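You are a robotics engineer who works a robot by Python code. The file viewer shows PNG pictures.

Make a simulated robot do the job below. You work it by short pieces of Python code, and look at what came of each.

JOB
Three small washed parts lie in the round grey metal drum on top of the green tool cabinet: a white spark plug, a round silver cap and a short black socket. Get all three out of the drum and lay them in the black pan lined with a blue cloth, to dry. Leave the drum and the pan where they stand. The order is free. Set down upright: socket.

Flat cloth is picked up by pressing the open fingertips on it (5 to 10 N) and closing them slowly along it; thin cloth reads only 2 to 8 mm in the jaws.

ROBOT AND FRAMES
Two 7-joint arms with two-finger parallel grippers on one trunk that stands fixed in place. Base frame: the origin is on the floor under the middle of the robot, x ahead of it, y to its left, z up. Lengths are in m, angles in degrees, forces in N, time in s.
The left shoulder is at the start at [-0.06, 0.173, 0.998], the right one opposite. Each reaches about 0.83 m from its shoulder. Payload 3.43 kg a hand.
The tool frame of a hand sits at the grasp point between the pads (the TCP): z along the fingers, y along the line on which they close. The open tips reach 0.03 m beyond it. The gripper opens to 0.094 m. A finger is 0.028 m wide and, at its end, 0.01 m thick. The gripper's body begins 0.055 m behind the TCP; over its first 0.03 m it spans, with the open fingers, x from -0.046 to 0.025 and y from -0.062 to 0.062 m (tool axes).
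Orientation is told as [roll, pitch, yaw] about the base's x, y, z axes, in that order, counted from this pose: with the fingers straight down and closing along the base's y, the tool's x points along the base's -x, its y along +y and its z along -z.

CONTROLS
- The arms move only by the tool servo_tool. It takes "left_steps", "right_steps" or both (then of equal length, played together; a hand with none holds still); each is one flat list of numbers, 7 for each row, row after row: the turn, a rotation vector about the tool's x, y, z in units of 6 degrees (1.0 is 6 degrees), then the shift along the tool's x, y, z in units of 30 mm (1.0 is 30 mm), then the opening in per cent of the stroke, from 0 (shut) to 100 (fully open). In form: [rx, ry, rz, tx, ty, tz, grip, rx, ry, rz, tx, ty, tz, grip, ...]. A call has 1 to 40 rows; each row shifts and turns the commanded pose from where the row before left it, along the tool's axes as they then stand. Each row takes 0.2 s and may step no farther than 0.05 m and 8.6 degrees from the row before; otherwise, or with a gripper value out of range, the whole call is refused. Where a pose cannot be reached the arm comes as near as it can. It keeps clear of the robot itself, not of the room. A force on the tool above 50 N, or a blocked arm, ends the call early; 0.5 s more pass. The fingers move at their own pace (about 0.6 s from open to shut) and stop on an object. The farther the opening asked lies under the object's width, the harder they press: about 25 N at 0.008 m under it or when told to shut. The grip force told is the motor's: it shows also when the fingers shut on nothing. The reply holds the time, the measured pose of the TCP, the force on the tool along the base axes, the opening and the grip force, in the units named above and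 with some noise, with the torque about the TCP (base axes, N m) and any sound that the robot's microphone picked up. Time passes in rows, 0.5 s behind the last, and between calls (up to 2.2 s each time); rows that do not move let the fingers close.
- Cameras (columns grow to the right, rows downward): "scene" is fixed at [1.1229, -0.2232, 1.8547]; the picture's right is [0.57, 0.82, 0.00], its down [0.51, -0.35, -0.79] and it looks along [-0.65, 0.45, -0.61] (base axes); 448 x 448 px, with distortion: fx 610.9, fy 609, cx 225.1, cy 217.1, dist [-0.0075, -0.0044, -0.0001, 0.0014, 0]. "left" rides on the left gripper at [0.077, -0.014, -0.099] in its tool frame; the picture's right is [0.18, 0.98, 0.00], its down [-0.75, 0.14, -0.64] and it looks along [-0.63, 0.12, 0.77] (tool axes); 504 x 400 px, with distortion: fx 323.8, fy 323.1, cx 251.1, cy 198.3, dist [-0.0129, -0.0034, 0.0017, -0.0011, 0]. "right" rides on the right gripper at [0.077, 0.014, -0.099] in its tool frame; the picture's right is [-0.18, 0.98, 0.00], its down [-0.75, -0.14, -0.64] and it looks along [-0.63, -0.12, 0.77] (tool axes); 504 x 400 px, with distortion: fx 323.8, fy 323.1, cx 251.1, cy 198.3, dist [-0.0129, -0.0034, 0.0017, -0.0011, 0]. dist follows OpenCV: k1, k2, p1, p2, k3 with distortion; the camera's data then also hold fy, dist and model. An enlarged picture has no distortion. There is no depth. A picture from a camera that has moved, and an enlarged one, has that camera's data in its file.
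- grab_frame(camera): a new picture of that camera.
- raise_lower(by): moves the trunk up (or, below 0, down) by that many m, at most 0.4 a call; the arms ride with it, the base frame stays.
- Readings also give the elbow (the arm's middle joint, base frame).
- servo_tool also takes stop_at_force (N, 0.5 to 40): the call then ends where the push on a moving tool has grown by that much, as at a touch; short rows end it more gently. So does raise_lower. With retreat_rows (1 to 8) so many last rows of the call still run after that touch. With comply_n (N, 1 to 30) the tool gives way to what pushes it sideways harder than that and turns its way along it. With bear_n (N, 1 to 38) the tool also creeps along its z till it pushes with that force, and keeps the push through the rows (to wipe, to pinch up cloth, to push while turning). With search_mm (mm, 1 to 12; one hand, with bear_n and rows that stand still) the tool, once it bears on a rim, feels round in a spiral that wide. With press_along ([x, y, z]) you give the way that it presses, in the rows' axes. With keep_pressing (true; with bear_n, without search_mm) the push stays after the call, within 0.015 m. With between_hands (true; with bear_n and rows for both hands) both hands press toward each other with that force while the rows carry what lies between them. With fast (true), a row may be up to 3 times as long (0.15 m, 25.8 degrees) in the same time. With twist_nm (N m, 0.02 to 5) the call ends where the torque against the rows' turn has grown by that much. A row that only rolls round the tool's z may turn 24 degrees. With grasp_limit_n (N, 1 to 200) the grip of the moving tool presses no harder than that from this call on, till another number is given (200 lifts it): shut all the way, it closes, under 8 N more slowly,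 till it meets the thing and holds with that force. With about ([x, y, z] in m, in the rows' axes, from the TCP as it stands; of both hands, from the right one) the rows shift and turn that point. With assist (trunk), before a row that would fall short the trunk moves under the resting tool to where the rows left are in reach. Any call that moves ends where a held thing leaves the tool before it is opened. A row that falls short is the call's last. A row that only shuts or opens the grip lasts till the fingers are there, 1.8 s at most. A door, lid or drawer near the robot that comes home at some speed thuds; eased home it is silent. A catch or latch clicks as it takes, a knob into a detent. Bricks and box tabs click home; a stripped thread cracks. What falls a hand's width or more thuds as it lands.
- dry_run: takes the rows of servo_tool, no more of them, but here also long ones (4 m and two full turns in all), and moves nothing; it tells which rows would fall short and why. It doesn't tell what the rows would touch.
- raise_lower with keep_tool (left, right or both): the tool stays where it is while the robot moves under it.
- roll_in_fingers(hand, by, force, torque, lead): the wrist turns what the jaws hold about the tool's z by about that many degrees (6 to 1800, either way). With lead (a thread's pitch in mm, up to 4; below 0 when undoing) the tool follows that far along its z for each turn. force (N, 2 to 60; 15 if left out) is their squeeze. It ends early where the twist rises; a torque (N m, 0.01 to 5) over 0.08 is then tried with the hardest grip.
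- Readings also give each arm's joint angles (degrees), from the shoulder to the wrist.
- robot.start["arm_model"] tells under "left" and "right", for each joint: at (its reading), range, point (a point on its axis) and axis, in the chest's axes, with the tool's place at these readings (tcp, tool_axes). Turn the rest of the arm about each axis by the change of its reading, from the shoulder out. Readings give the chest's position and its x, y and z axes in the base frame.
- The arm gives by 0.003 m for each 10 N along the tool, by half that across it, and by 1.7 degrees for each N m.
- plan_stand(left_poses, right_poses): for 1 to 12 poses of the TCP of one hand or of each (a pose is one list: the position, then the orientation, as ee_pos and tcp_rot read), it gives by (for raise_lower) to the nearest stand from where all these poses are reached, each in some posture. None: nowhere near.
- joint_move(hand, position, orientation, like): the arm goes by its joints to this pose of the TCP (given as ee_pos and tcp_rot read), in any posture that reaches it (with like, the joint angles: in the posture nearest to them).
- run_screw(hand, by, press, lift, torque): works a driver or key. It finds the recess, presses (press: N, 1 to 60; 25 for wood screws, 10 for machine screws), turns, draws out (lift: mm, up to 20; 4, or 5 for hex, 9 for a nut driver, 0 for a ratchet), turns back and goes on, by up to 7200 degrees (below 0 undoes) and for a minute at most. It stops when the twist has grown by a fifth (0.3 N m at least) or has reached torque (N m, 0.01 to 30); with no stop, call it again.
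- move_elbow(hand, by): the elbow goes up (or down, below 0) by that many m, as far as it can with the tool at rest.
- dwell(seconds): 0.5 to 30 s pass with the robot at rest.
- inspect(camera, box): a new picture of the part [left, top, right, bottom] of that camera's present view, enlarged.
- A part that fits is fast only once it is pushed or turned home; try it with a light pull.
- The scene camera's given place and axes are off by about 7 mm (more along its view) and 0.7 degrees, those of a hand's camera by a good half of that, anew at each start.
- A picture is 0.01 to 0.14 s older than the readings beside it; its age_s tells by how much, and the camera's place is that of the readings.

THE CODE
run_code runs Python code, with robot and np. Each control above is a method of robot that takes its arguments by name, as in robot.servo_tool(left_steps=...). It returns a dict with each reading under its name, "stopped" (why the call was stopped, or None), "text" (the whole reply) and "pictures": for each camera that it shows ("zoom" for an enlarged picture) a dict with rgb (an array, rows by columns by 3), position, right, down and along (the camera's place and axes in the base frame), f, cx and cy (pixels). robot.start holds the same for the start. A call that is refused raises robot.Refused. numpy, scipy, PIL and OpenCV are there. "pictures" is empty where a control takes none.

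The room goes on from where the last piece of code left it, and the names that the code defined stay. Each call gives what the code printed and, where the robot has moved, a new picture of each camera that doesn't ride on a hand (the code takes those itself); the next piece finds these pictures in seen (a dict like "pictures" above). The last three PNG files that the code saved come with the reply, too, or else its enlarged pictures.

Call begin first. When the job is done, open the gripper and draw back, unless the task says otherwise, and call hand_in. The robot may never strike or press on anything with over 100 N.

Request:
begin()

```text
The code runs in /workdir/runs/start0.
clock: 0.0
left_ee_pos: [0.2157, 0.2926, 1.264]
left_tcp_rot: [0.0, 0.0, -0.1]
left_contact_force: [0.5, 0.7, 0.3]
left_moment: [0.01, 0.0, -0.03]
left_grip_width: 0.0939
left_gripper_force: 0.1
left_joint angles: [35.3, -12.6, 35.0, 66.0, -13.9, 114.7, -8.7]
left_elbow: [-0.0348, 0.243, 1.313]
right_ee_pos: [0.297, 0.0024, 1.2236]
right_tcp_rot: [0.0, 0.0, 0.0]
right_contact_force: [-0.2, 0.3, 0.2]
right_moment: [-0.02, 0.01, 0.0]
right_grip_width: 0.0937
right_gripper_force: 0.0
right_joint angles: [-57.6, 23.3, -15.6, 53.4, -15.3, 110.7, 36.7]
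right_elbow: [0.0805, -0.1475, 1.2874]
trunk travel left (down, up): [-0.275, 0.06]
chest position: [-0.0899, -0.0004, 1.0018]
chest axes: [[0.9891, 0.0002, -0.1472], [-0.0002, 1.0, 0.0], [0.1472, 0.0, 0.9891]]
at 0 s; pictures: scene
```

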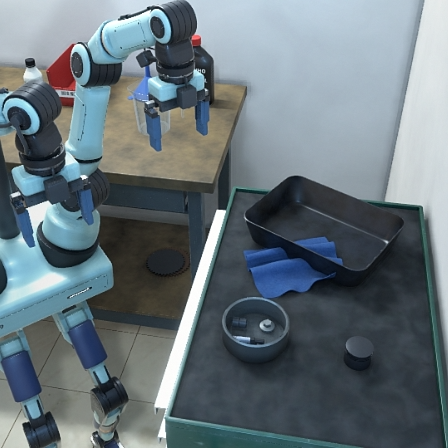

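```python
from PIL import Image
print(robot.start.keys())
print(robot.start["arm_model"])
r=robot.inspect(camera="scene", box=[205,165,415,375])
Image.fromarray(r["pictures"]["zoom"]["rgb"]).save("a.png")
print({k:v for k,v in r["pictures"]["zoom"].items() if k!='rgb'})
print(r["text"])
r=robot.inspect(camera="scene", box=[215,288,299,372])
Image.fromarray(r["pictures"]["zoom"]["rgb"]).save("b.png")
r=robot.grab_frame(camera="right")
Image.fromarray(r["pictures"]["right"]["rgb"]).save("c.png")
print({k:v for k,v in r["pictures"]["right"].items() if k!='rgb'})
```

```text
dict_keys(['stopped', 'text', 'clock', 'left_ee_pos', 'left_tcp_rot', 'left_contact_force', 'left_moment', 'left_grip_width', 'left_gripper_force', 'left_joint angles', 'left_elbow', 'right_ee_pos', 'right_tcp_rot', 'right_contact_force', 'right_moment', 'right_grip_width', 'right_gripper_force', 'right_joint angles', 'right_elbow', 'trunk travel left (down, up)', 'chest position', 'chest axes', 'pictures', 'arm_model'])
{'left': {'at': [35.28, -12.63, 35.01, 66.05, -13.85, 114.71, -8.73], 'range': [[-129.0, 129.0], [-84.0, 118.0], [-147.0, 147.0], [2.0, 147.0], [-164.0, 164.0], [-115.0, 115.0], [-172.0, 172.0]], 'point': [[0.03, 0.1192, -0.1485], [0.03, 0.1734, 0.0], [0.0127, 0.1943, 0.0929], [0.0074, 0.245, 0.3155], [0.0661, 0.2644, 0.3962], [0.2334, 0.2923, 0.5066], [0.2437, 0.2923, 0.4373]], 'axis': [[0.0, 0.3429, 0.9394], [-0.5776, 0.7668, -0.2799], [0.1785, -0.216, -0.96], [-0.0161, 0.9748, -0.2223], [-0.8266, -0.138, -0.5456], [-0.1503, 0.9884, -0.0223], [-0.1471, 0.0, 0.9891]], 'slides': [False, False, False, False, False, False, False], 'tcp': [0.2636, 0.2923, 0.3038], 'tool_axes': [[-0.9891, -0.0003, -0.1471], [-0.0003, 1.0, 0.0], [0.1471, 0.0, -0.9891]]}, 'right': {'at': [-57.57, 23.34, -15.61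, 53.4, -15.33, 110.73, 36.66], 'range': [[-129.0, 129.0], [-84.0, 118.0], [-147.0, 147.0], [2.0, 147.0], [-164.0, 164.0], [-115.0, 115.0], [-172.0, 172.0]], 'point': [[0.03, -0.1192, -0.1485], [0.03, -0.1734, 0.0], [0.0505, -0.1735, 0.0945], [0.1234, -0.149, 0.3097], [0.1803, -0.1105, 0.3846], [0.3198, 0.0025, 0.4778], [0.3302, 0.0025, 0.4086]], 'axis': [[0.0, 0.3429, -0.9394], [-0.8441, 0.5037, 0.1839], [0.2124, -0.0008, 0.9772], [-0.6804, 0.7176, 0.1485], [0.6897, 0.5587, 0.4606], [-0.5908, 0.802, -0.0881], [0.1475, -0.0001, -0.9891]], 'slides': [False, False, False, False, False, False, False], 'tcp': [0.3501, 0.0025, 0.275], 'tool_axes': [[-0.9891, -0.0002, -0.1475], [-0.0002, 1.0, -0.0001], [0.1475, -0.0001, -0.9891]]}}
{'position': array([ 1.1229, -0.2232,  1.8547]), 'right': array([0.5654, 0.8248, 0.    ]), 'down': array([ 0.5069, -0.3475, -0.7888]), 'along': array([-0.6506,  0.446 , -0.6146]), 'f': 1298.4, 'cx': 43.6, 'cy': 111.0, 'age_s': 0.068}
2.13 times; it has an f, cx and cy of its own
{'position': array([0.221 , 0.0177, 1.3212]), 'right': array([1.836e-01, 9.830e-01, 2.000e-04]), 'down': array([ 0.7533, -0.1408,  0.6424]), 'along': array([ 0.6315, -0.1178, -0.7663]), 'f': 323.8, 'cx': 251.1, 'cy': 198.3, 'fy': 323.1, 'dist': array([-0.0129, -0.0034,  0.0017, -0.0011,  0.    ]), 'model': 'radial', 'age_s': 0.038}
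at 0 s; pictures: a.png, b.png, c.png
```

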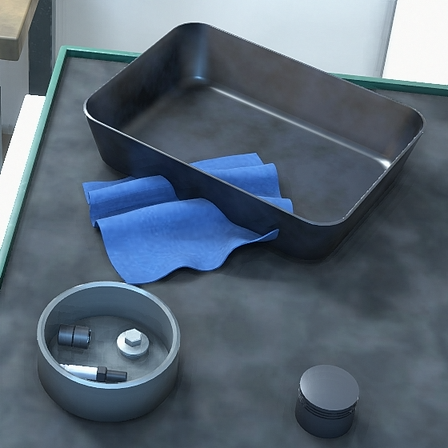

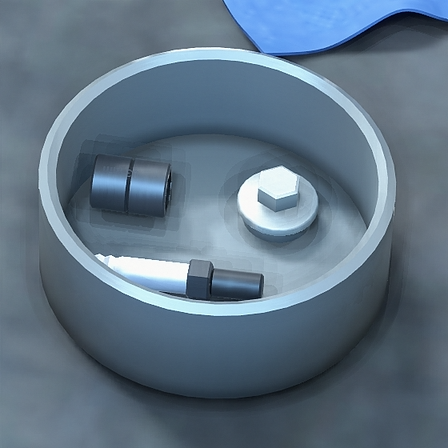

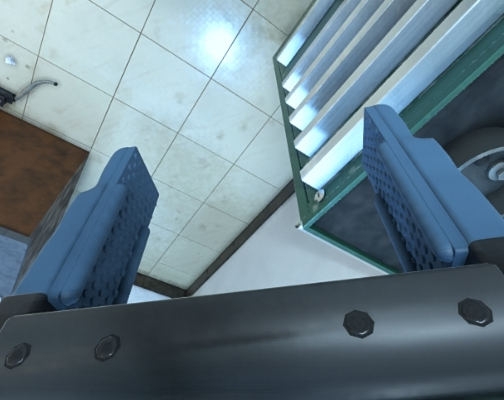

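```python
import numpy as np, cv2
from scipy.spatial.transform import Rotation as Rot
np.set_printoptions(precision=4, suppress=True)
R0=np.array([[-1,0,0],[0,1,0],[0,0,-1.]]).T
def rpy2R(rpy): return Rot.from_euler('xyz',rpy,degrees=True).as_matrix()@R0
def R2rpy(R): return Rot.from_matrix(R@R0.T).as_euler('xyz',degrees=True)
def Kof(p): return np.array([[p['f'],0,p['cx']],[0,p.get('fy',p['f']),p['cy']],[0,0,1.]])
def ray(p,u,v):
    d=p.get('dist',None)
    n=cv2.undistortPoints(np.array([[[u,v]]],float),Kof(p),None if d is None else np.array(d,float))[0,0]
    w=n[0]*np.array(p['right'])+n[1]*np.array(p['down'])+np.array(p['along'])
    return np.array(p['position']),w/np.linalg.norm(w)
def onz(p,u,v,z):
    o,d=ray(p,u,v); return o+d*(z-o[2])/d[2]
def proj(p,X):
    X=np.atleast_2d(X)-np.array(p['position'])
    C=np.stack([X@np.array(p['right']),X@np.array(p['down']),X@np.array(p['along'])],1)
    d=p.get('dist',None)
    uv,_=cv2.projectPoints(C,np.zeros(3),np.zeros(3),Kof(p),np.zeros(5) if d is None else np.array(d,float))
    return uv[:,0]
def tri(obs):
    A=np.zeros((3,3));b=np.zeros(3);rs=[]
    for p,u,v in obs:
        o,d=ray(p,u,v);M=np.eye(3)-np.outer(d,d);A+=M;b+=M@o;rs.append((o,M))
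    X=np.linalg.solve(A,b)
    return X,[round(float(np.linalg.norm(M@(X-o))),4) for o,M in rs]
def save(p,name,scale=1):
    im=Image.fromarray(p['rgb'])
    if scale!=1: im=im.resize((int(im.width*scale),int(im.height*scale)),Image.LANCZOS)
    im.save(name)
def grab(c): return robot.grab_frame(camera=c)['pictures'][c]
def zoom(c,box): return robot.inspect(camera=c,box=list(box))['pictures']['zoom']
S0=robot.start['pictures']['scene']
L0=grab('left'); save(L0,'a.png',1.5)
Rr0=grab('right')
z=zoom('scene',[235,200,365,330]); save(z,'b.png',1.5)
for zz in (0.8,0.85,0.9,0.95,1.0):
    print(zz,onz(S0,256,330,zz),onz(S0,325,235,zz),onz(Rr0,500,175,zz))
```

```text
0.8 [0.3909 0.3635 0.8   ] [0.2245 0.7204 0.8   ] [0.6813 0.4388 0.8   ]
0.85 [0.4256 0.3357 0.85  ] [0.2671 0.6757 0.85  ] [0.6372 0.3984 0.85  ]
0.9 [0.4603 0.3079 0.9   ] [0.3096 0.6309 0.9   ] [0.593 0.358 0.9  ]
0.95 [0.495  0.2801 0.95  ] [0.3522 0.5862 0.95  ] [0.5488 0.3176 0.95  ]
1.0 [0.5297 0.2522 1.    ] [0.3948 0.5415 1.    ] [0.5047 0.2772 1.    ]
at 0 s; pictures: a.png, b.png
```

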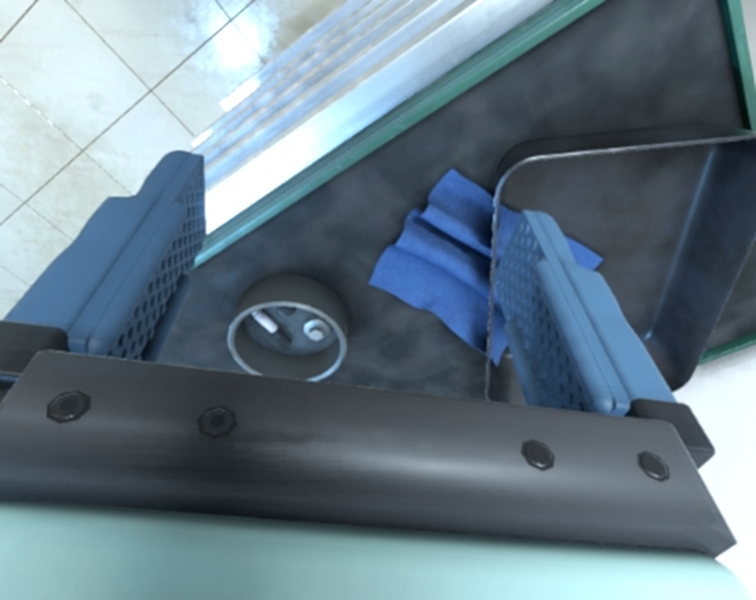

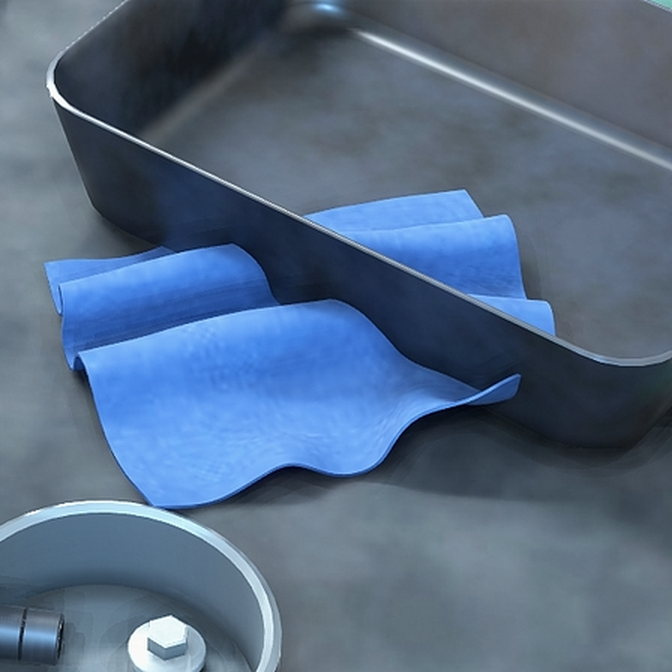

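```python
zl=zoom('left',[142,172,242,272]); save(zl,'a.png',1.5)
zs=zoom('scene',[215,288,299,372])
print(zl['rgb'].shape)
print(tri([(L0,210,219),(zs,279,183)]))
print('cloth corner',tri([(L0,453/1.5,168/1.5),(S0,244.5,251)]))
print('cloth corner2',tri([(L0,370/1.5,283/1.5),(S0,265,298)]))
print('cloth corner3',tri([(L0,604/1.5,258/1.5),(S0,325,237)]))
print(L0['position'],L0['right'],L0['down'],L0['along'])
```

```text
(396, 504, 3)
(array([0.5124, 0.2852, 0.9805]), [0.0067, 0.0067])
cloth corner (array([0.3088, 0.3813, 0.9676]), [0.0049, 0.0049])
cloth corner2 (array([0.4484, 0.3322, 0.9667]), [0.0041, 0.0041])
cloth corner3 (array([0.374 , 0.5593, 0.9666]), [0.0055, 0.0055])
[0.1386 0.2769 1.3623] [-0.1853  0.9827  0.0012] [0.7535 0.1414 0.642 ] [ 0.6308  0.1199 -0.7667]
at 0 s; pictures: a.png
```

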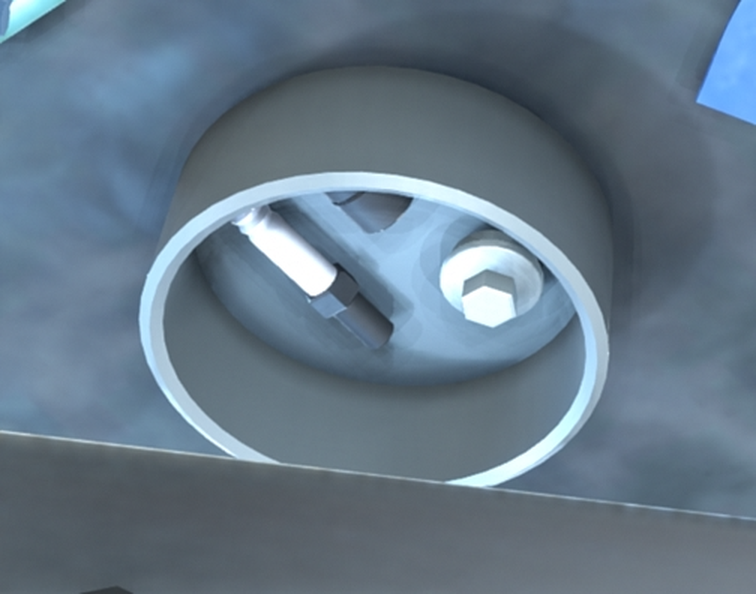

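```python
ST={'r':robot.start}
GR={'left':100,'right':100}
def pose(h='left',r=None):
    r=r or ST['r']
    return np.array(r[h+'_ee_pos'],float), rpy2R(r[h+'_tcp_rot'])
def mkrows(p0,Ra,p1,Rb,g,step=0.03,ang=6,n=None,g0=None):
    rv=Rot.from_matrix(Ra.T@Rb).as_rotvec()
    if n is None: n=max(1,int(np.ceil(max(np.linalg.norm(p1-p0)/step,np.degrees(np.linalg.norm(rv))/ang))))
    rows=[];R=Ra.copy();dR=Rot.from_rotvec(rv/n).as_matrix()
    for i in range(n):
        t=R.T@((p1-p0)/n)
        gg=g if g0 is None else g0+(g-g0)*(i+1)/n
        rows.append(list(np.degrees(rv/n)/6)+list(t/0.03)+[gg]);R=R@dR
    return rows
def rep(h='left',r=None):
    r=r or ST['r']
    print(h,'pos',r[h+'_ee_pos'],'rot',r[h+'_tcp_rot'],'F',r[h+'_contact_force'],'M',r[h+'_moment'],'w',r[h+'_grip_width'],'gf',r[h+'_gripper_force'],'q',r[h+'_joint angles'],'stopped',r['stopped'])
    for l in r['text'].split('\n'):
        if any(k in l.lower() for k in ('sound','heard','short','microphone','thud','click')): print('   !!',l)
def servo(h,rows,**kw):
    r=robot.servo_tool(**{h+'_steps':[float(x) for row in rows for x in row]},**kw); ST['r']=r; return r
def goto(h,p=None,R=None,g=None,step=0.03,ang=6,quiet=False,hold=0,**kw):
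    p0,Ra=pose(h)
    p=p0 if p is None else np.array(p,float); R=Ra if R is None else R
    if np.shape(R)==(3,): R=rpy2R(R)
    if g is not None: GR[h]=g
    rows=mkrows(p0,Ra,p,R,GR[h],step,ang)+[[0,0,0,0,0,0,GR[h]]]*hold
    for i in range(0,len(rows),40):
        r=servo(h,rows[i:i+40],**kw)
        if r['stopped']: break
    if not quiet: rep(h)
    return r
def dry(h,wps):
    p0,Ra=pose(h);rows=[]
    for p,R in wps:
        p=np.array(p,float)
        if np.shape(R)==(3,): R=rpy2R(R)
        rows+=mkrows(p0,Ra,p,R,GR[h],0.1,15);p0,Ra=p,R
    r=robot.dry_run(**{h+'_steps':[float(x) for row in rows for x in row]})
    print(len(rows),'rows:',r['text']);return r
dry('left',[([0.45,0.27,1.16],[0,0,0]),([0.49,0.27,1.12],[0,0,0])])
r=goto('left',[0.45,0.27,1.16],[0,0,0])
print(r['text'])
V1=grab('left');save(V1,'a.png',1.5)
```

```text
4 rows: left hand would fall short: row 3, 4 (row 3: joint 6 at its end (1 is at the shoulder); short by 0.031 m and 0.0 degrees; the last pose is in reach with the trunk moved by 0.05 m; with assist the robot looks for a place from which the rows are in reach)
left pos [0.4203, 0.2715, 1.1748] rot [0.0, 0.0, -0.2] F [-0.1, 0.4, -0.1] M [0.0, -0.01, -0.01] w 0.0939 gf 0.2 q [-10.0, 30.5, -5.6, 26.2, -19.6, 115.2, -5.9] stopped None
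   !! left hand out of reach, approached as far as the arm can: row 8 (row 8: joint 6 at its end (1 is at the shoulder); short by 0.005 m and 0.0 degrees)
clock: 2.5
left_ee_pos: [0.4203, 0.2715, 1.1748]
left_tcp_rot: [0.0, 0.0, -0.2]
left_contact_force: [-0.1, 0.4, -0.1]
left_moment: [0.0, -0.01, -0.01]
left_grip_width: 0.0939
left_gripper_force: 0.2
left_joint angles: [-10.0, 30.5, -5.6, 26.2, -19.6, 115.2, -5.9]
left_elbow: [0.1675, 0.2329, 1.2222]
left hand out of reach, approached as far as the arm can: row 8 (row 8: joint 6 at its end (1 is at the shoulder); short by 0.005 m and 0.0 degrees)
right_ee_pos: [0.2971, 0.0023, 1.2236]
right_tcp_rot: [0.0, 0.0, 0.0]
right_contact_force: [1.1, 0.0, -0.3]
right_moment: [-0.02, 0.02, -0.01]
right_grip_width: 0.0937
right_gripper_force: 0.0
right_joint angles: [-57.6, 23.3, -15.6, 53.7, -15.3, 110.6, 36.7]
right_elbow: [0.0775, -0.1488, 1.2897]
left joints allow a turn about the tool's z of: [170.0, -180.0]
trunk travel left (down, up): [-0.275, 0.06]
chest position: [-0.0896, -0.0004, 1.0023]
chest axes: [[0.9891, 0.0, -0.1469], [0.0, 1.0, 0.0], [0.1469, 0.0, 0.9891]]
at 2 s; pictures: scene, a.png
```

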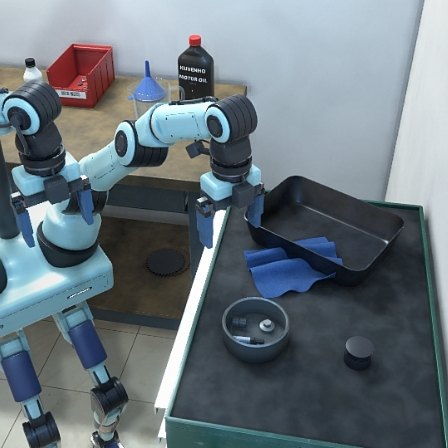

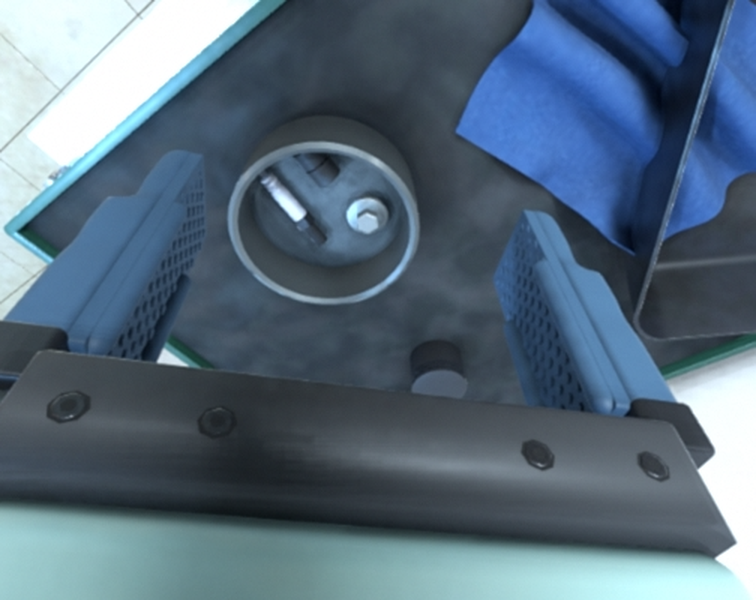

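```python
Z1=zoom('left',[130,65,300,210]); save(Z1,'a.png',1.5)
print(Z1['rgb'].shape)
for poses in ([[0.51,0.27,0.99,0,0,0],[0.51,0.27,1.10,0,0,0]],[[0.40,0.6,0.99,0,0,45],[0.40,0.6,1.10,0,0,45]],[[0.51,0.27,1.15,0,0,0]]):
    r=robot.plan_stand(left_poses=poses); print(r['text'])
r=robot.raise_lower(by=0.06); ST['r']=r; print(r['text'])
```

```text
(396, 504, 3)
by: None
by: None
by: None
clock: 3.9
left_ee_pos: [0.4162, 0.273, 1.2333]
left_tcp_rot: [0.0, 0.0, -0.1]
left_contact_force: [-1.1, -0.9, -0.4]
left_moment: [0.01, -0.02, 0.01]
left_grip_width: 0.0939
left_gripper_force: 0.1
left_joint angles: [-10.5, 19.6, -6.9, 53.2, -18.5, 104.0, -1.7]
left_elbow: [0.1389, 0.2544, 1.3346]
right_ee_pos: [0.294, 0.0035, 1.2827]
right_tcp_rot: [-0.1, 0.0, 0.0]
right_contact_force: [-0.6, -0.6, 1.1]
right_moment: [0.03, -0.01, 0.0]
right_grip_width: 0.0937
right_gripper_force: 0.2
right_joint angles: [-50.8, 18.6, -4.2, 66.0, -15.9, 107.1, 42.9]
right_elbow: [0.0913, -0.1773, 1.3682]
trunk travel left (down, up): [-0.335, 0.0]
chest position: [-0.0519, 0.0004, 1.0623]
chest axes: [[0.9978, 0.0, -0.0662], [0.0, 1.0, -0.0001], [0.0662, 0.0001, 0.9978]]
at 4 s; pictures: scene, a.png
```

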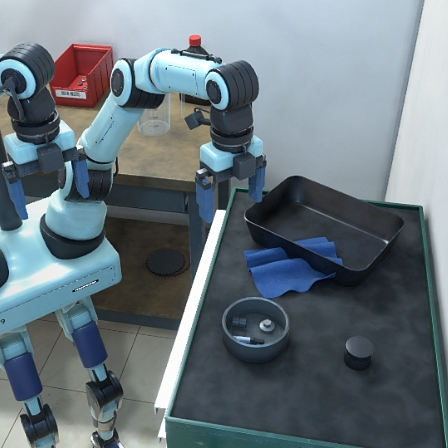

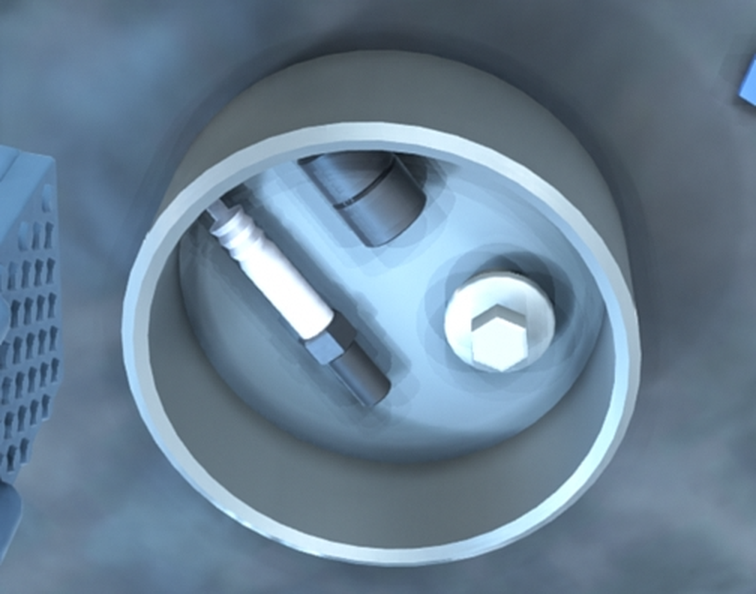

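```python
from scipy.optimize import least_squares
AM=robot.start['arm_model']
def fk(h,q,r=None,full=False):
    r=r or ST['r']; m=AM[h]
    R=np.eye(3);t=np.zeros(3);pts=[]
    for i in range(7):
        a=np.array(m['axis'][i]);a=a/np.linalg.norm(a);p=np.array(m['point'][i])
        pts.append(R@p+t)
        Ri=Rot.from_rotvec(a*np.radians(q[i]-m['at'][i])).as_matrix()
        t=R@(p-Ri@p)+t;R=R@Ri
    C=np.array(r['chest axes']).T;c=np.array(r['chest position'])
    P=C@(R@np.array(m['tcp'])+t)+c; RR=C@R@np.array(m['tool_axes']).T
    if full: return P,RR,[C@p+c for p in pts]
    return P,RR
P,RR,pts=fk('left',ST['r']['left_joint angles'],full=True);print(P,R2rpy(RR),np.array(pts))
P,RR,pts=fk('right',ST['r']['right_joint angles'],full=True);print(P,R2rpy(RR),np.array(pts))
for wps in ([([0.51,0.27,1.15],[0,0,0])],[([0.51,0.27,1.10],[0,0,0]),([0.51,0.27,0.99],[0,0,0])],[([0.36,0.58,1.12],[0,0,45]),([0.36,0.58,0.99],[0,0,45])]):
    dry('left',wps)
print(robot.plan_stand(left_poses=[[0.42,0.27,1.17,0,0,0]]))
```

```text
[0.4164 0.2732 1.2319] [-0.0031 -0.0563 -0.0184] [[-0.0318  0.1196  0.9121]
 [-0.022   0.1738  1.0603]
 [ 0.0157  0.1995  1.1457]
 [ 0.1361  0.2537  1.332 ]
 [ 0.22    0.2675  1.3878]
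 [ 0.4162  0.2732  1.4369]
 [ 0.4162  0.2732  1.3669]]
[0.2945 0.0032 1.2807] [-0.1172 -0.013  -0.0404] [[-0.0318 -0.1188  0.9122]
 [-0.022  -0.173   1.0603]
 [ 0.0037 -0.182   1.1531]
 [ 0.0867 -0.1762  1.366 ]
 [ 0.1527 -0.1281  1.4265]
 [ 0.2944  0.0036  1.4857]
 [ 0.2945  0.0034  1.4157]]
2 rows: every row is in reach
4 rows: every row is in reach
6 rows: every row is in reach
{'stopped': None, 'text': 'by: 0.0', 'by': 0.0, 'pictures': {}}
at 4 s; pictures: scene
```

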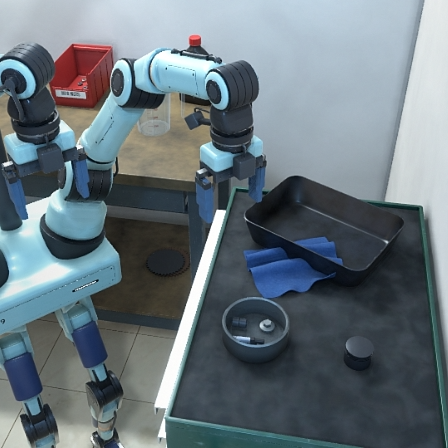

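```python
r=goto('left',[0.51,0.275,1.14],[0,0,0],hold=2)
V2=grab('left');save(V2,'a.png',1.5)
c=proj(V2,[0.505,0.26,0.985])[0];print(c)
def zoomat(c,X,half=100):
    p=grab(c);u,v=proj(p,X)[0]
    H,W=p['rgb'].shape[:2]
    hv=half*H/W
    u=np.clip(u,half,W-half);v=np.clip(v,hv,H-hv)
    return zoom(c,[int(u-half),int(v-hv),int(u+half),int(v+hv)])
Z2=zoomat('left',[0.505,0.26,0.985],110);save(Z2,'b.png',2)
```

```text
left pos [0.5121, 0.2763, 1.139] rot [0.0, 0.0, -0.2] F [0.4, -0.2, 0.5] M [0.02, -0.03, 0.01] w 0.0939 gf 0.1 q [-4.0, 39.5, -7.1, 36.3, -15.7, 99.5, -5.4] stopped None
[232.2164  50.7539]
at 6 s; pictures: scene, a.png, b.png
```

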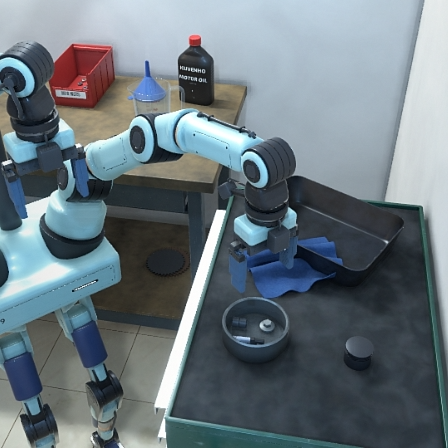

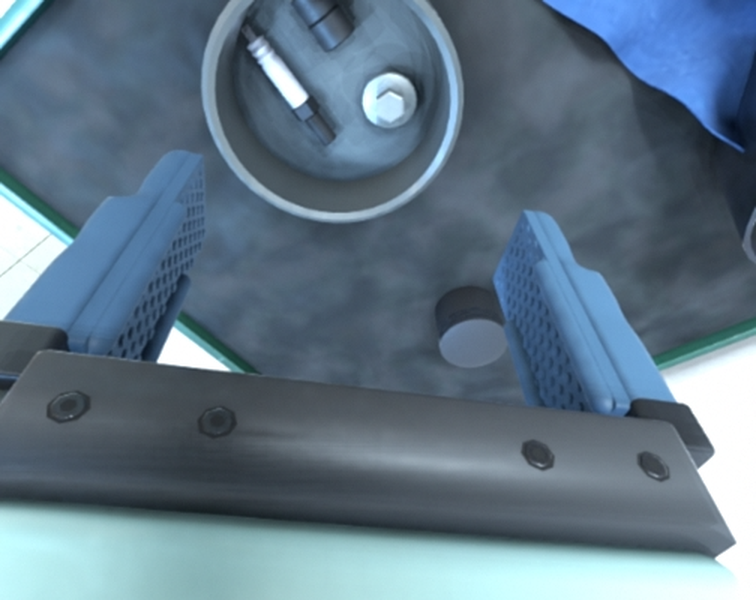

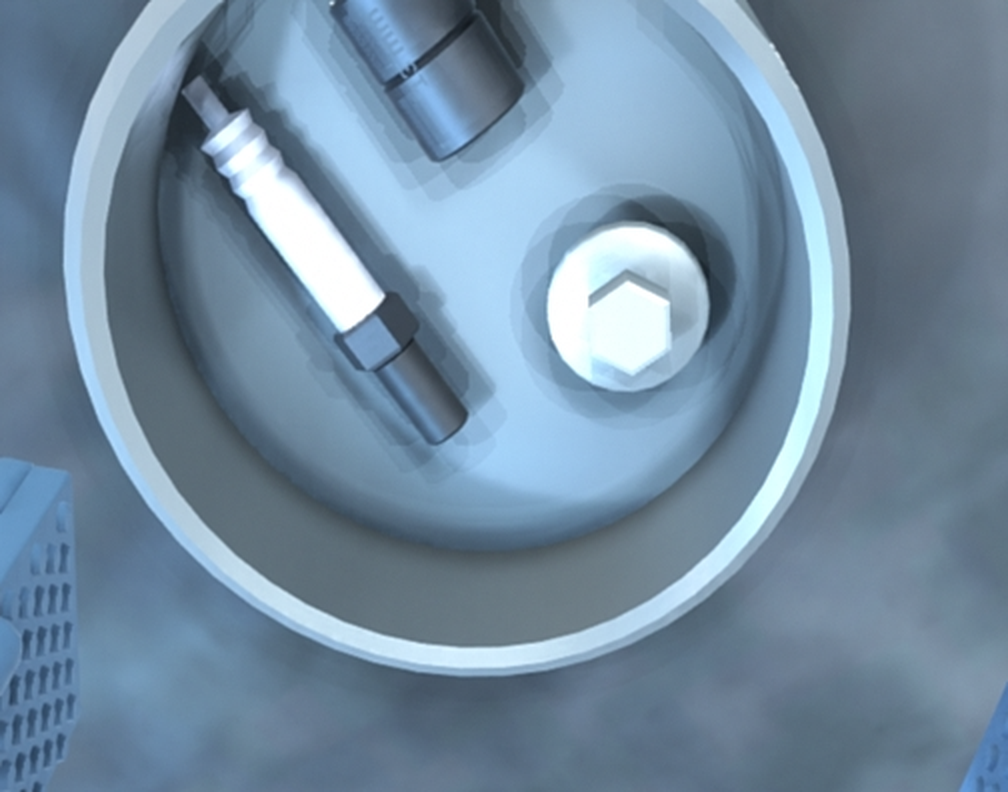

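```python
D=np.array([0.505,0.26,0.985])
VW={'V1':(V1,Z1),'V2':(V2,Z2)}
TP={}
def view(name,p,rpy,X=D,half=115,fn=None):
    r=goto('left',p,rpy,hold=2)
    v=grab('left');zz=zoomat('left',X,half);VW[name]=(v,zz);TP[name]=pose('left')
    if fn: save(zz,fn,2)
dry('left',[([0.48,0.275,1.11],[0,12,0]),([0.495,0.215,1.11],[0,0,90]),([0.55,0.24,1.11],[0,0,150])])
view('V3',[0.475,0.27,1.11],[0,12,0],fn='a.png')
view('V4',[0.495,0.215,1.11],[0,0,90],fn='b.png')
view('V5',[0.535,0.235,1.11],[0,0,150],fn='c.png')
```

```text
13 rows: left hand would fall short: row 13 (row 13: the arm is stretched; short by 0.005 m and 4.0 degrees; no clear posture reaches the last pose from here; it does with the tool turned by [4.0, -14.0, 0.0] degrees about the base axes; with assist the robot looks for a place from which the rows are in reach)
left pos [0.4743, 0.2705, 1.1118] rot [0.1, 11.8, 0.4] F [0.0, -0.3, -0.2] M [-0.03, 0.01, 0.03] w 0.0939 gf 0.1 q [-4.1, 38.2, -8.0, 45.3, -15.7, 103.7, -3.5] stopped None
left pos [0.4964, 0.2122, 1.1086] rot [0.1, 0.2, 89.9] F [0.2, 0.8, -0.4] M [0.01, 0.01, -0.02] w 0.0939 gf 0.0 q [-19.3, 34.0, -23.4, 58.4, -7.0, 85.9, 89.6] stopped None
left pos [0.5351, 0.2362, 1.1101] rot [0.0, -0.1, 149.9] F [0.9, -0.9, 0.2] M [0.01, -0.02, -0.02] w 0.0939 gf 0.0 q [-14.5, 46.8, -32.6, 34.6, 3.9, 96.5, 142.3] stopped None
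at 13 s; pictures: scene, a.png, b.png, c.png
```

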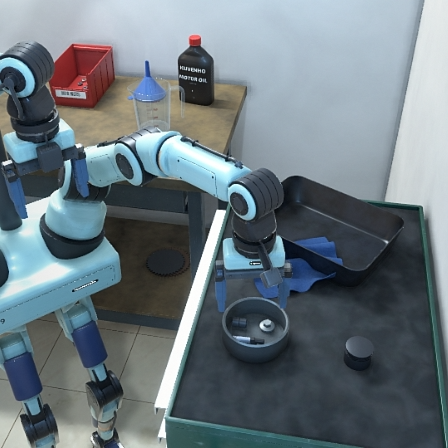

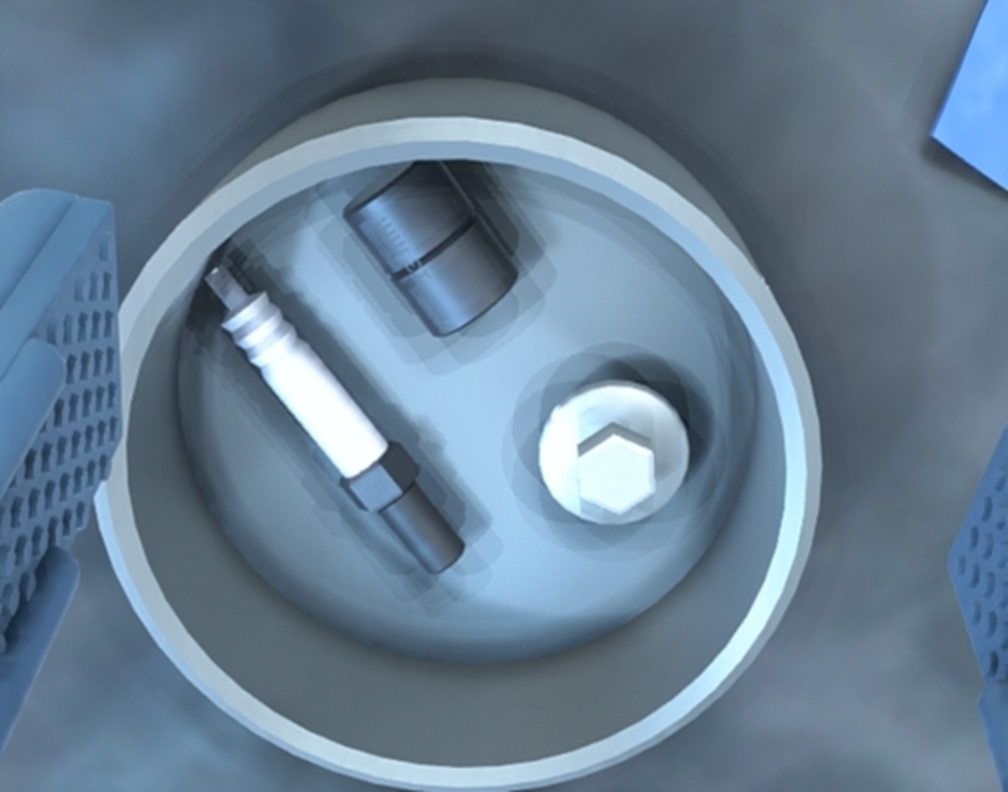

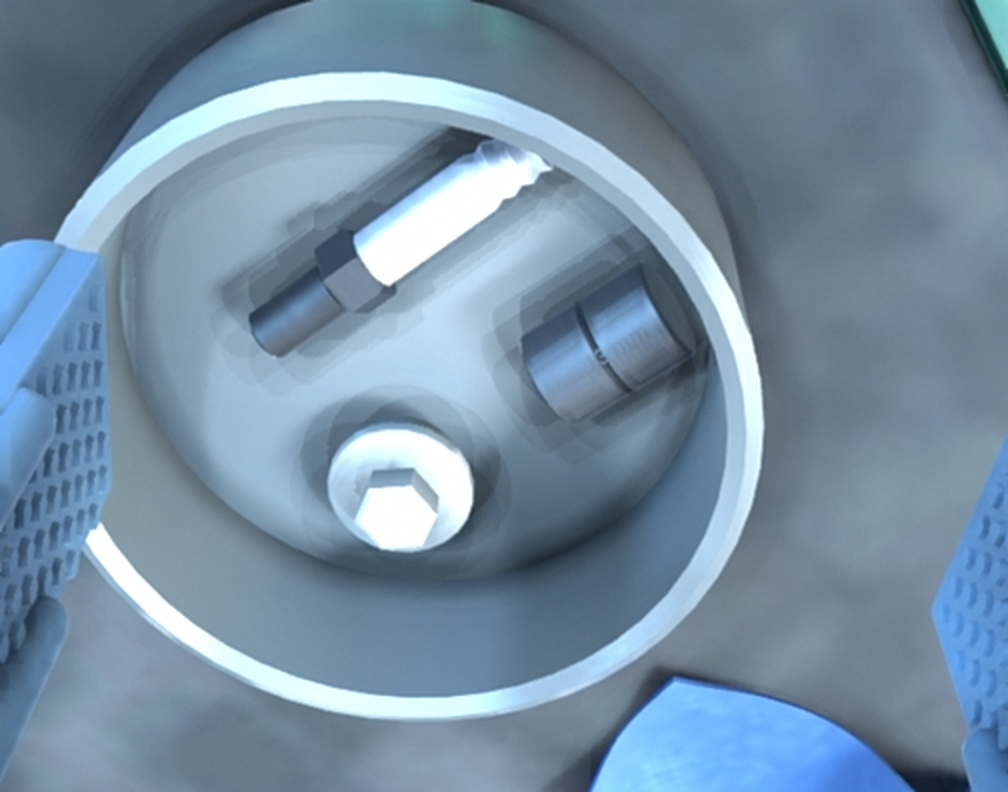

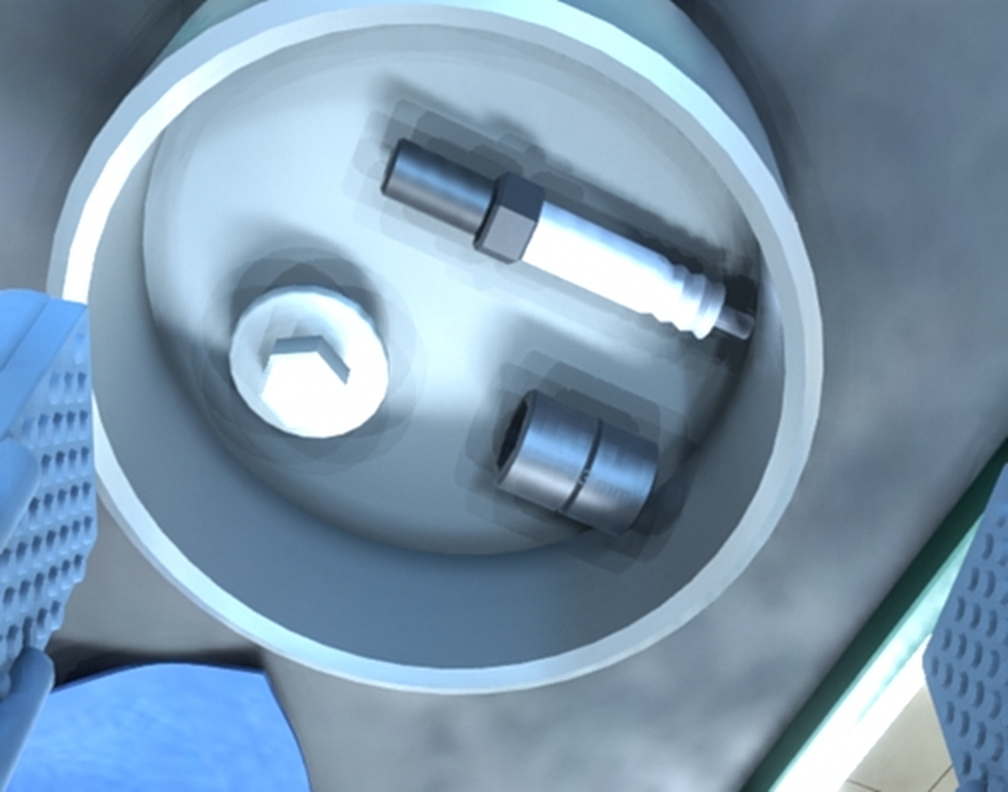

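```python
def ob(name,U,V,s=2):
    return (VW[name][1],(U+.5)/s-.5,(V+.5)/s-.5)
F={
'hex':[ob('V1',499.5,345,1.5),ob('V2',629.7,328.7),ob('V3',615.7,473.3),ob('V4',395.7,517),ob('V5',303,386)],
'cloth':[ob('V1',738,97,1.5),ob('V3',931,135),ob('V4',675,679),ob('V5',268,672)],
'mark':[ob('V2',409,71),ob('V3',412,266),ob('V4',600,355),ob('V5',584,477)],
'term':[ob('V2',191,83),ob('V3',214,273),ob('V5',750,327)],
'thr':[ob('V1',377,396,1.5),ob('V2',452,428),ob('V3',451,558),ob('V4',263,335),ob('V5',392,167)],
}
for k,v in F.items(): print(k,tri(v))
for n in ('V3','V4','V5'):
    p,R=TP[n];v=VW[n][0];print(R.T@(v['position']-p),R.T@v['right'],R.T@v['down'],R.T@v['along'], v['age_s'])
    zz=VW[n][1];print({k:x for k,x in zz.items() if k!='rgb'})
```

```text
hex (array([0.5183, 0.2855, 0.9849]), [0.0034, 0.0031, 0.0044, 0.0044, 0.0072])
cloth (array([0.4527, 0.332 , 0.9659]), [0.0042, 0.0052, 0.0041, 0.0062])
mark (array([0.4863, 0.2453, 0.9875]), [0.004, 0.0054, 0.004, 0.0067])
term (array([0.4958, 0.2096, 0.9726]), [0.0031, 0.0042, 0.0073])
thr (array([0.5452, 0.2573, 0.9759]), [0.004, 0.0031, 0.0039, 0.0048, 0.0073])
[ 0.0759 -0.0163 -0.0984] [ 0.183   0.9831 -0.0007] [-0.7546  0.14   -0.6412] [-0.6303  0.1179  0.7673] 0.055
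{'position': array([0.4202, 0.2537, 1.2236]), 'right': array([-0.1855,  0.9818,  0.0398]), 'down': array([0.8688, 0.1449, 0.4736]), 'along': array([ 0.4593,  0.1224, -0.8798]), 'f': 697.9, 'cx': 306.1, 'cy': 307.5, 'age_s': 0.055}
[ 0.077  -0.0151 -0.0987] [ 0.185   0.9828 -0.0002] [-0.7533  0.1417 -0.6423] [-0.6311  0.119   0.7664] 0.036
{'position': array([0.5115, 0.1355, 1.2075]), 'right': array([-0.9831, -0.1833,  0.0026]), 'down': array([-0.1393,  0.7558,  0.6399]), 'along': array([-0.1192,  0.6286, -0.7684]), 'f': 693.9, 'cx': 299.3, 'cy': 331.7, 'age_s': 0.036}
[ 0.0778 -0.0134 -0.0995] [ 0.1848  0.9828 -0.0013] [-0.7551  0.1411 -0.6403] [-0.6291  0.1192  0.7681] 0.023
{'position': array([0.6093, 0.2087, 1.2095]), 'right': array([-0.333 , -0.9429,  0.001 ]), 'down': array([-0.7231,  0.2561,  0.6416]), 'along': array([-0.6052,  0.213 , -0.767 ]), 'f': 697.0, 'cx': 293.0, 'cy': 357.3, 'age_s': 0.023}
at 13 s; pictures: none, as the robot has not moved
```

```python
def corr(p,x):
    Rc=np.stack([p['right'],p['down'],p['along']],1)
    U,_,Vt=np.linalg.svd(Rc);Rc=U@Vt
    Rn=Rc@Rot.from_rotvec(x[3:6]).as_matrix()
    q=dict(p);q['position']=np.array(p['position'])+Rc@x[:3];q['right'],q['down'],q['along']=Rn.T
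    return q
keys=list(F)
def res(x):
    out=list(x[:3]/0.004*0.0007)+list(x[3:6]/np.radians(0.45)*0.0007)
    for i,k in enumerate(keys):
        X=x[6+3*i:9+3*i]
        for p,u,v in F[k]:
            o,d=ray(corr(p,x),u,v);e=(X-o)-d*((X-o)@d);out+=list(e)
    return np.array(out)*1000
x0=np.concatenate([np.zeros(6)]+[tri(F[k])[0] for k in keys])
s=least_squares(res,x0,x_scale=0.001);CX=s.x[:6];print(CX[:3],np.degrees(CX[3:]))
for k in keys: print(k,tri([(corr(p,CX),u,v) for p,u,v in F[k]]))
from PIL import ImageDraw
def overlay(p,polys,name,s=2,cols=None):
    im=Image.fromarray(p['rgb']).resize((int(p['rgb'].shape[1]*s),int(p['rgb'].shape[0]*s)),Image.LANCZOS);dr=ImageDraw.Draw(im)
    for i,P in enumerate(polys):
        uv=(proj(p,np.array(P))+.5)*s-.5
        col=(cols or ['red','lime','yellow','cyan','magenta','orange'])[i%len(cols or range(6))]
        if len(uv)==1: dr.ellipse([uv[0,0]-2,uv[0,1]-2,uv[0,0]+2,uv[0,1]+2],outline=col)
        else: dr.line([tuple(a) for a in uv],fill=col,width=1)
    im.save(name)
p,R=TP['V5'];v=VW['V5'][0]
pol=[]
for sg in (-1,1):
    pol.append([p+R@np.array(a) for a in [[0.014,sg*0.047,-0.03],[0.014,sg*0.047,0.03],[-0.014,sg*0.047,0.03],[-0.014,sg*0.047,-0.03]]])
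overlay(corr(v,CX),pol,'a.png',2);overlay(v,pol,'b.png',2)
```

```text
[ 0.0046  0.003  -0.001 ] [ 0.0515  0.3181 -0.453 ]
hex (array([0.5161, 0.2883, 0.9883]), [0.0003, 0.0002, 0.0005, 0.0004, 0.0003])
cloth (array([0.4497, 0.3329, 0.9702]), [0.0004, 0.0004, 0.0003, 0.0002])
mark (array([0.4844, 0.2469, 0.9904]), [0.0004, 0.0005, 0.0, 0.0001])
term (array([0.4958, 0.2117, 0.976 ]), [0.0002, 0.0002, 0.0])
thr (array([0.5434, 0.2604, 0.9788]), [0.0005, 0.0004, 0.0005, 0.0005, 0.0003])
at 13 s; pictures: a.png, b.png
```

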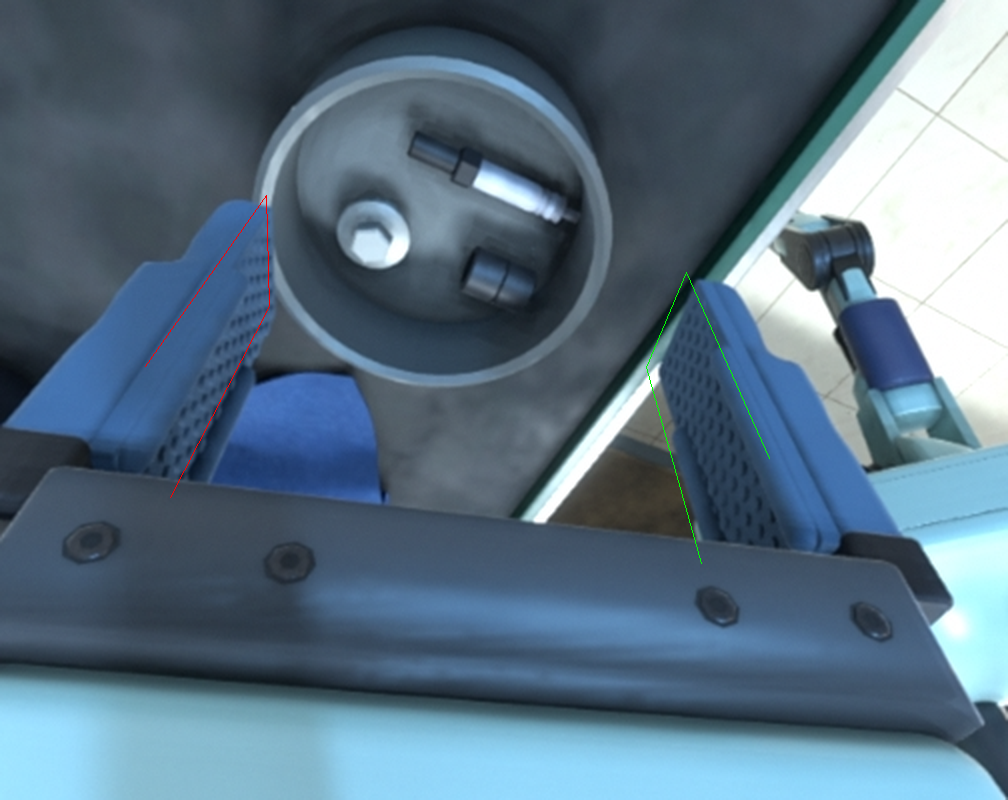

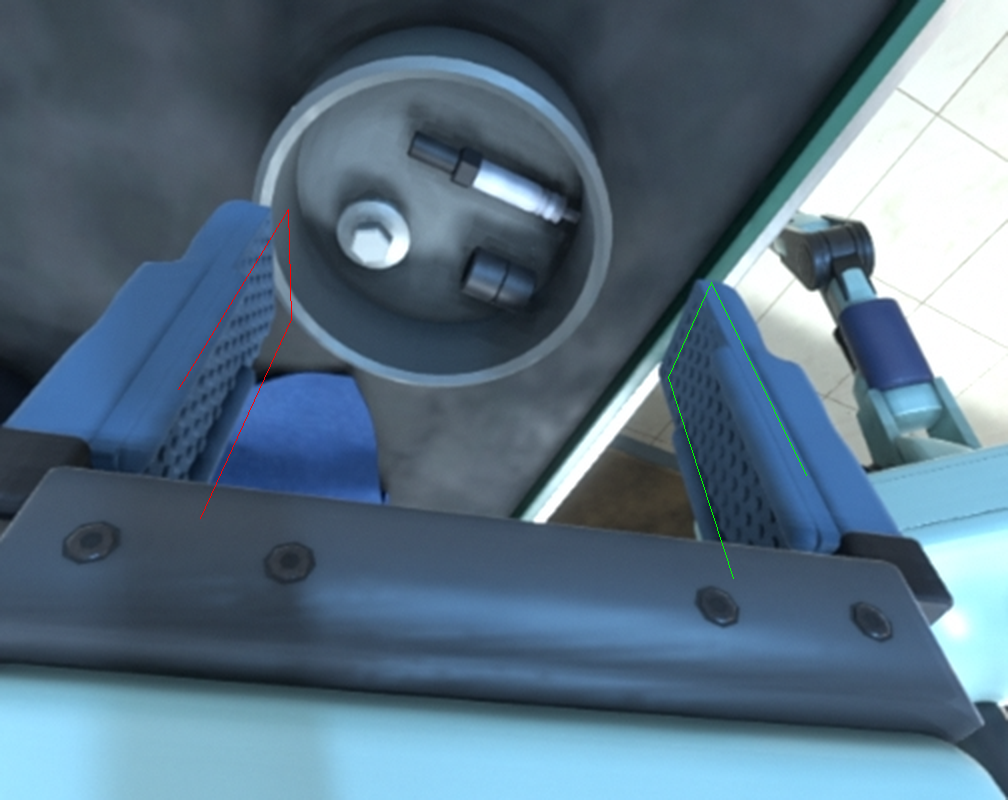

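```python
def cob(name,U,V,s=2):
    p,u,v=ob(name,U,V,s);return corr(p,CX),u,v
def fitcirc(obs,x0):
    def f(x): return [np.linalg.norm(onz(p,u,v,x[2])[:2]-x[:2])-x[3] for p,u,v in obs]
    s=least_squares(f,x0,x_scale=0.001);print(s.x,np.round(np.array(s.fun)*1000,1));return s.x
rimin=fitcirc([cob('V5',92,260),cob('V5',785,340),cob('V5',470,668),cob('V5',400,22),cob('V4',370,101),cob('V4',725,430),cob('V4',420,697),cob('V3',430,160),cob('V3',787,450),cob('V3',470,765),cob('V3',128,430),cob('V2',105,250),cob('V2',805,280),cob('V2',470,646)],[0.505,0.26,1.015,0.056])
floor=fitcirc([cob('V2',158,200),cob('V2',490,551),cob('V2',785,220),cob('V3',178,370),cob('V3',480,663),cob('V3',757,370),cob('V5',143,230),cob('V5',470,555),cob('V5',759,280),cob('V4',440,580)],[0.505,0.26,0.97,0.056])
capc=fitcirc([cob('V2',547,305),cob('V2',709,305),cob('V2',628,391),cob('V3',539,452),cob('V3',689,452),cob('V3',615,523),cob('V4',328,486),cob('V4',473,486),cob('V5',230,358),cob('V5',388,368),cob('V5',310,437)],[0.516,0.288,0.98,0.014])
def circ(c,r,ax=(0,0,1),n=40):
    ax=np.array(ax,float);ax/=np.linalg.norm(ax);a=np.cross(ax,[0.3,0.5,0.8]);a/=np.linalg.norm(a);b=np.cross(ax,a)
    t=np.linspace(0,2*np.pi,n+1);return np.array(c)+r*(np.outer(np.cos(t),a)+np.outer(np.sin(t),b))
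# socket: silhouette corners
for nm,pts in (('V3',[(344,214),(443,337),(518,273)]),('V4',[(521,338),(640,264),(693,356),(572,422)]),('V5',[(533,390),(659,440),(622,535),(495,485)]),('V2',[(438,162),(525,88)])):
    print(nm,[onz(*cob(nm,*a),0.981) for a in pts])
```

```text
[0.5163 0.2604 1.009  0.0549] [ 0.1  0.1  0.3 -0.2  1.2 -0.3  0.5 -0.3  0.3 -0.4 -0.1 -0.6 -0.6 -0. ]
[0.5161 0.2606 0.9712 0.055 ] [ 0.   0.  -0.2  0.5 -0.3  0.   0.3 -0.  -0.5  0.1]
[0.5159 0.2881 0.9799 0.0141] [-0.   0.1  0.1  0.3 -0.2 -0.4  0.   0.   0.2 -0.3  0.1]
V3 [array([0.4802, 0.2334, 0.981 ]), array([0.4985, 0.253 , 0.981 ]), array([0.4847, 0.2644, 0.981 ])]
V4 [array([0.498 , 0.2511, 0.981 ]), array([0.48  , 0.2333, 0.981 ]), array([0.4668, 0.2486, 0.981 ]), array([0.4859, 0.2662, 0.981 ])]
V5 [array([0.4992, 0.2517, 0.981 ]), array([0.4822, 0.2331, 0.981 ]), array([0.4647, 0.246 , 0.981 ]), array([0.4831, 0.2654, 0.981 ])]
V2 [array([0.4985, 0.2527, 0.981 ]), array([0.4852, 0.2649, 0.981 ])]
at 13 s; pictures: none, as the robot has not moved
```

```python
zs=zoom('scene',[208,232,302,326]);save(zs,'a.png',2)
SK=np.array([0.4827,0.2491,0.981])
zz=zoomat('left',SK,42);save(zz,'b.png',2)
v=corr(grab('left'),CX);p,R=pose('left')
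# near side face of the fingers (tool x=+0.013): back-project outline
def ontoolx(v,U,V,x,p,R,s=2):
    o,d=ray(v,(U+.5)/s-.5,(V+.5)/s-.5);o=R.T@(o-p);d=R.T@d;return o+d*(x-o[0])/d[0]
for U,V in [(270,207),(235,200),(218,207),(182,258),(143,263),(100,320),(8,425),(90,440),(697,280),(728,286),(742,303),(768,352),(798,366),(830,420),(905,545)]:
    print(U,V,ontoolx(v,U,V,0.012,p,R))
```

```text
270 207 [ 0.012  -0.046   0.0292]
235 200 [ 0.012  -0.0534  0.0295]
218 207 [ 0.012  -0.0554  0.0251]
182 258 [ 0.012  -0.0545  0.0031]
143 263 [ 0.012  -0.0597 -0.0006]
100 320 [ 0.012  -0.0587 -0.0185]
8 425 [ 0.012  -0.0587 -0.0425]
90 440 [ 0.012  -0.0486 -0.0432]
697 280 [0.012  0.0506 0.0312]
728 286 [0.012  0.0583 0.0311]
742 303 [0.012  0.0597 0.0239]
768 352 [0.012  0.0595 0.0048]
798 366 [0.012  0.0649 0.0015]
830 420 [ 0.012   0.065  -0.0148]
905 545 [ 0.012   0.0655 -0.0427]
at 13 s; pictures: a.png, b.png
```

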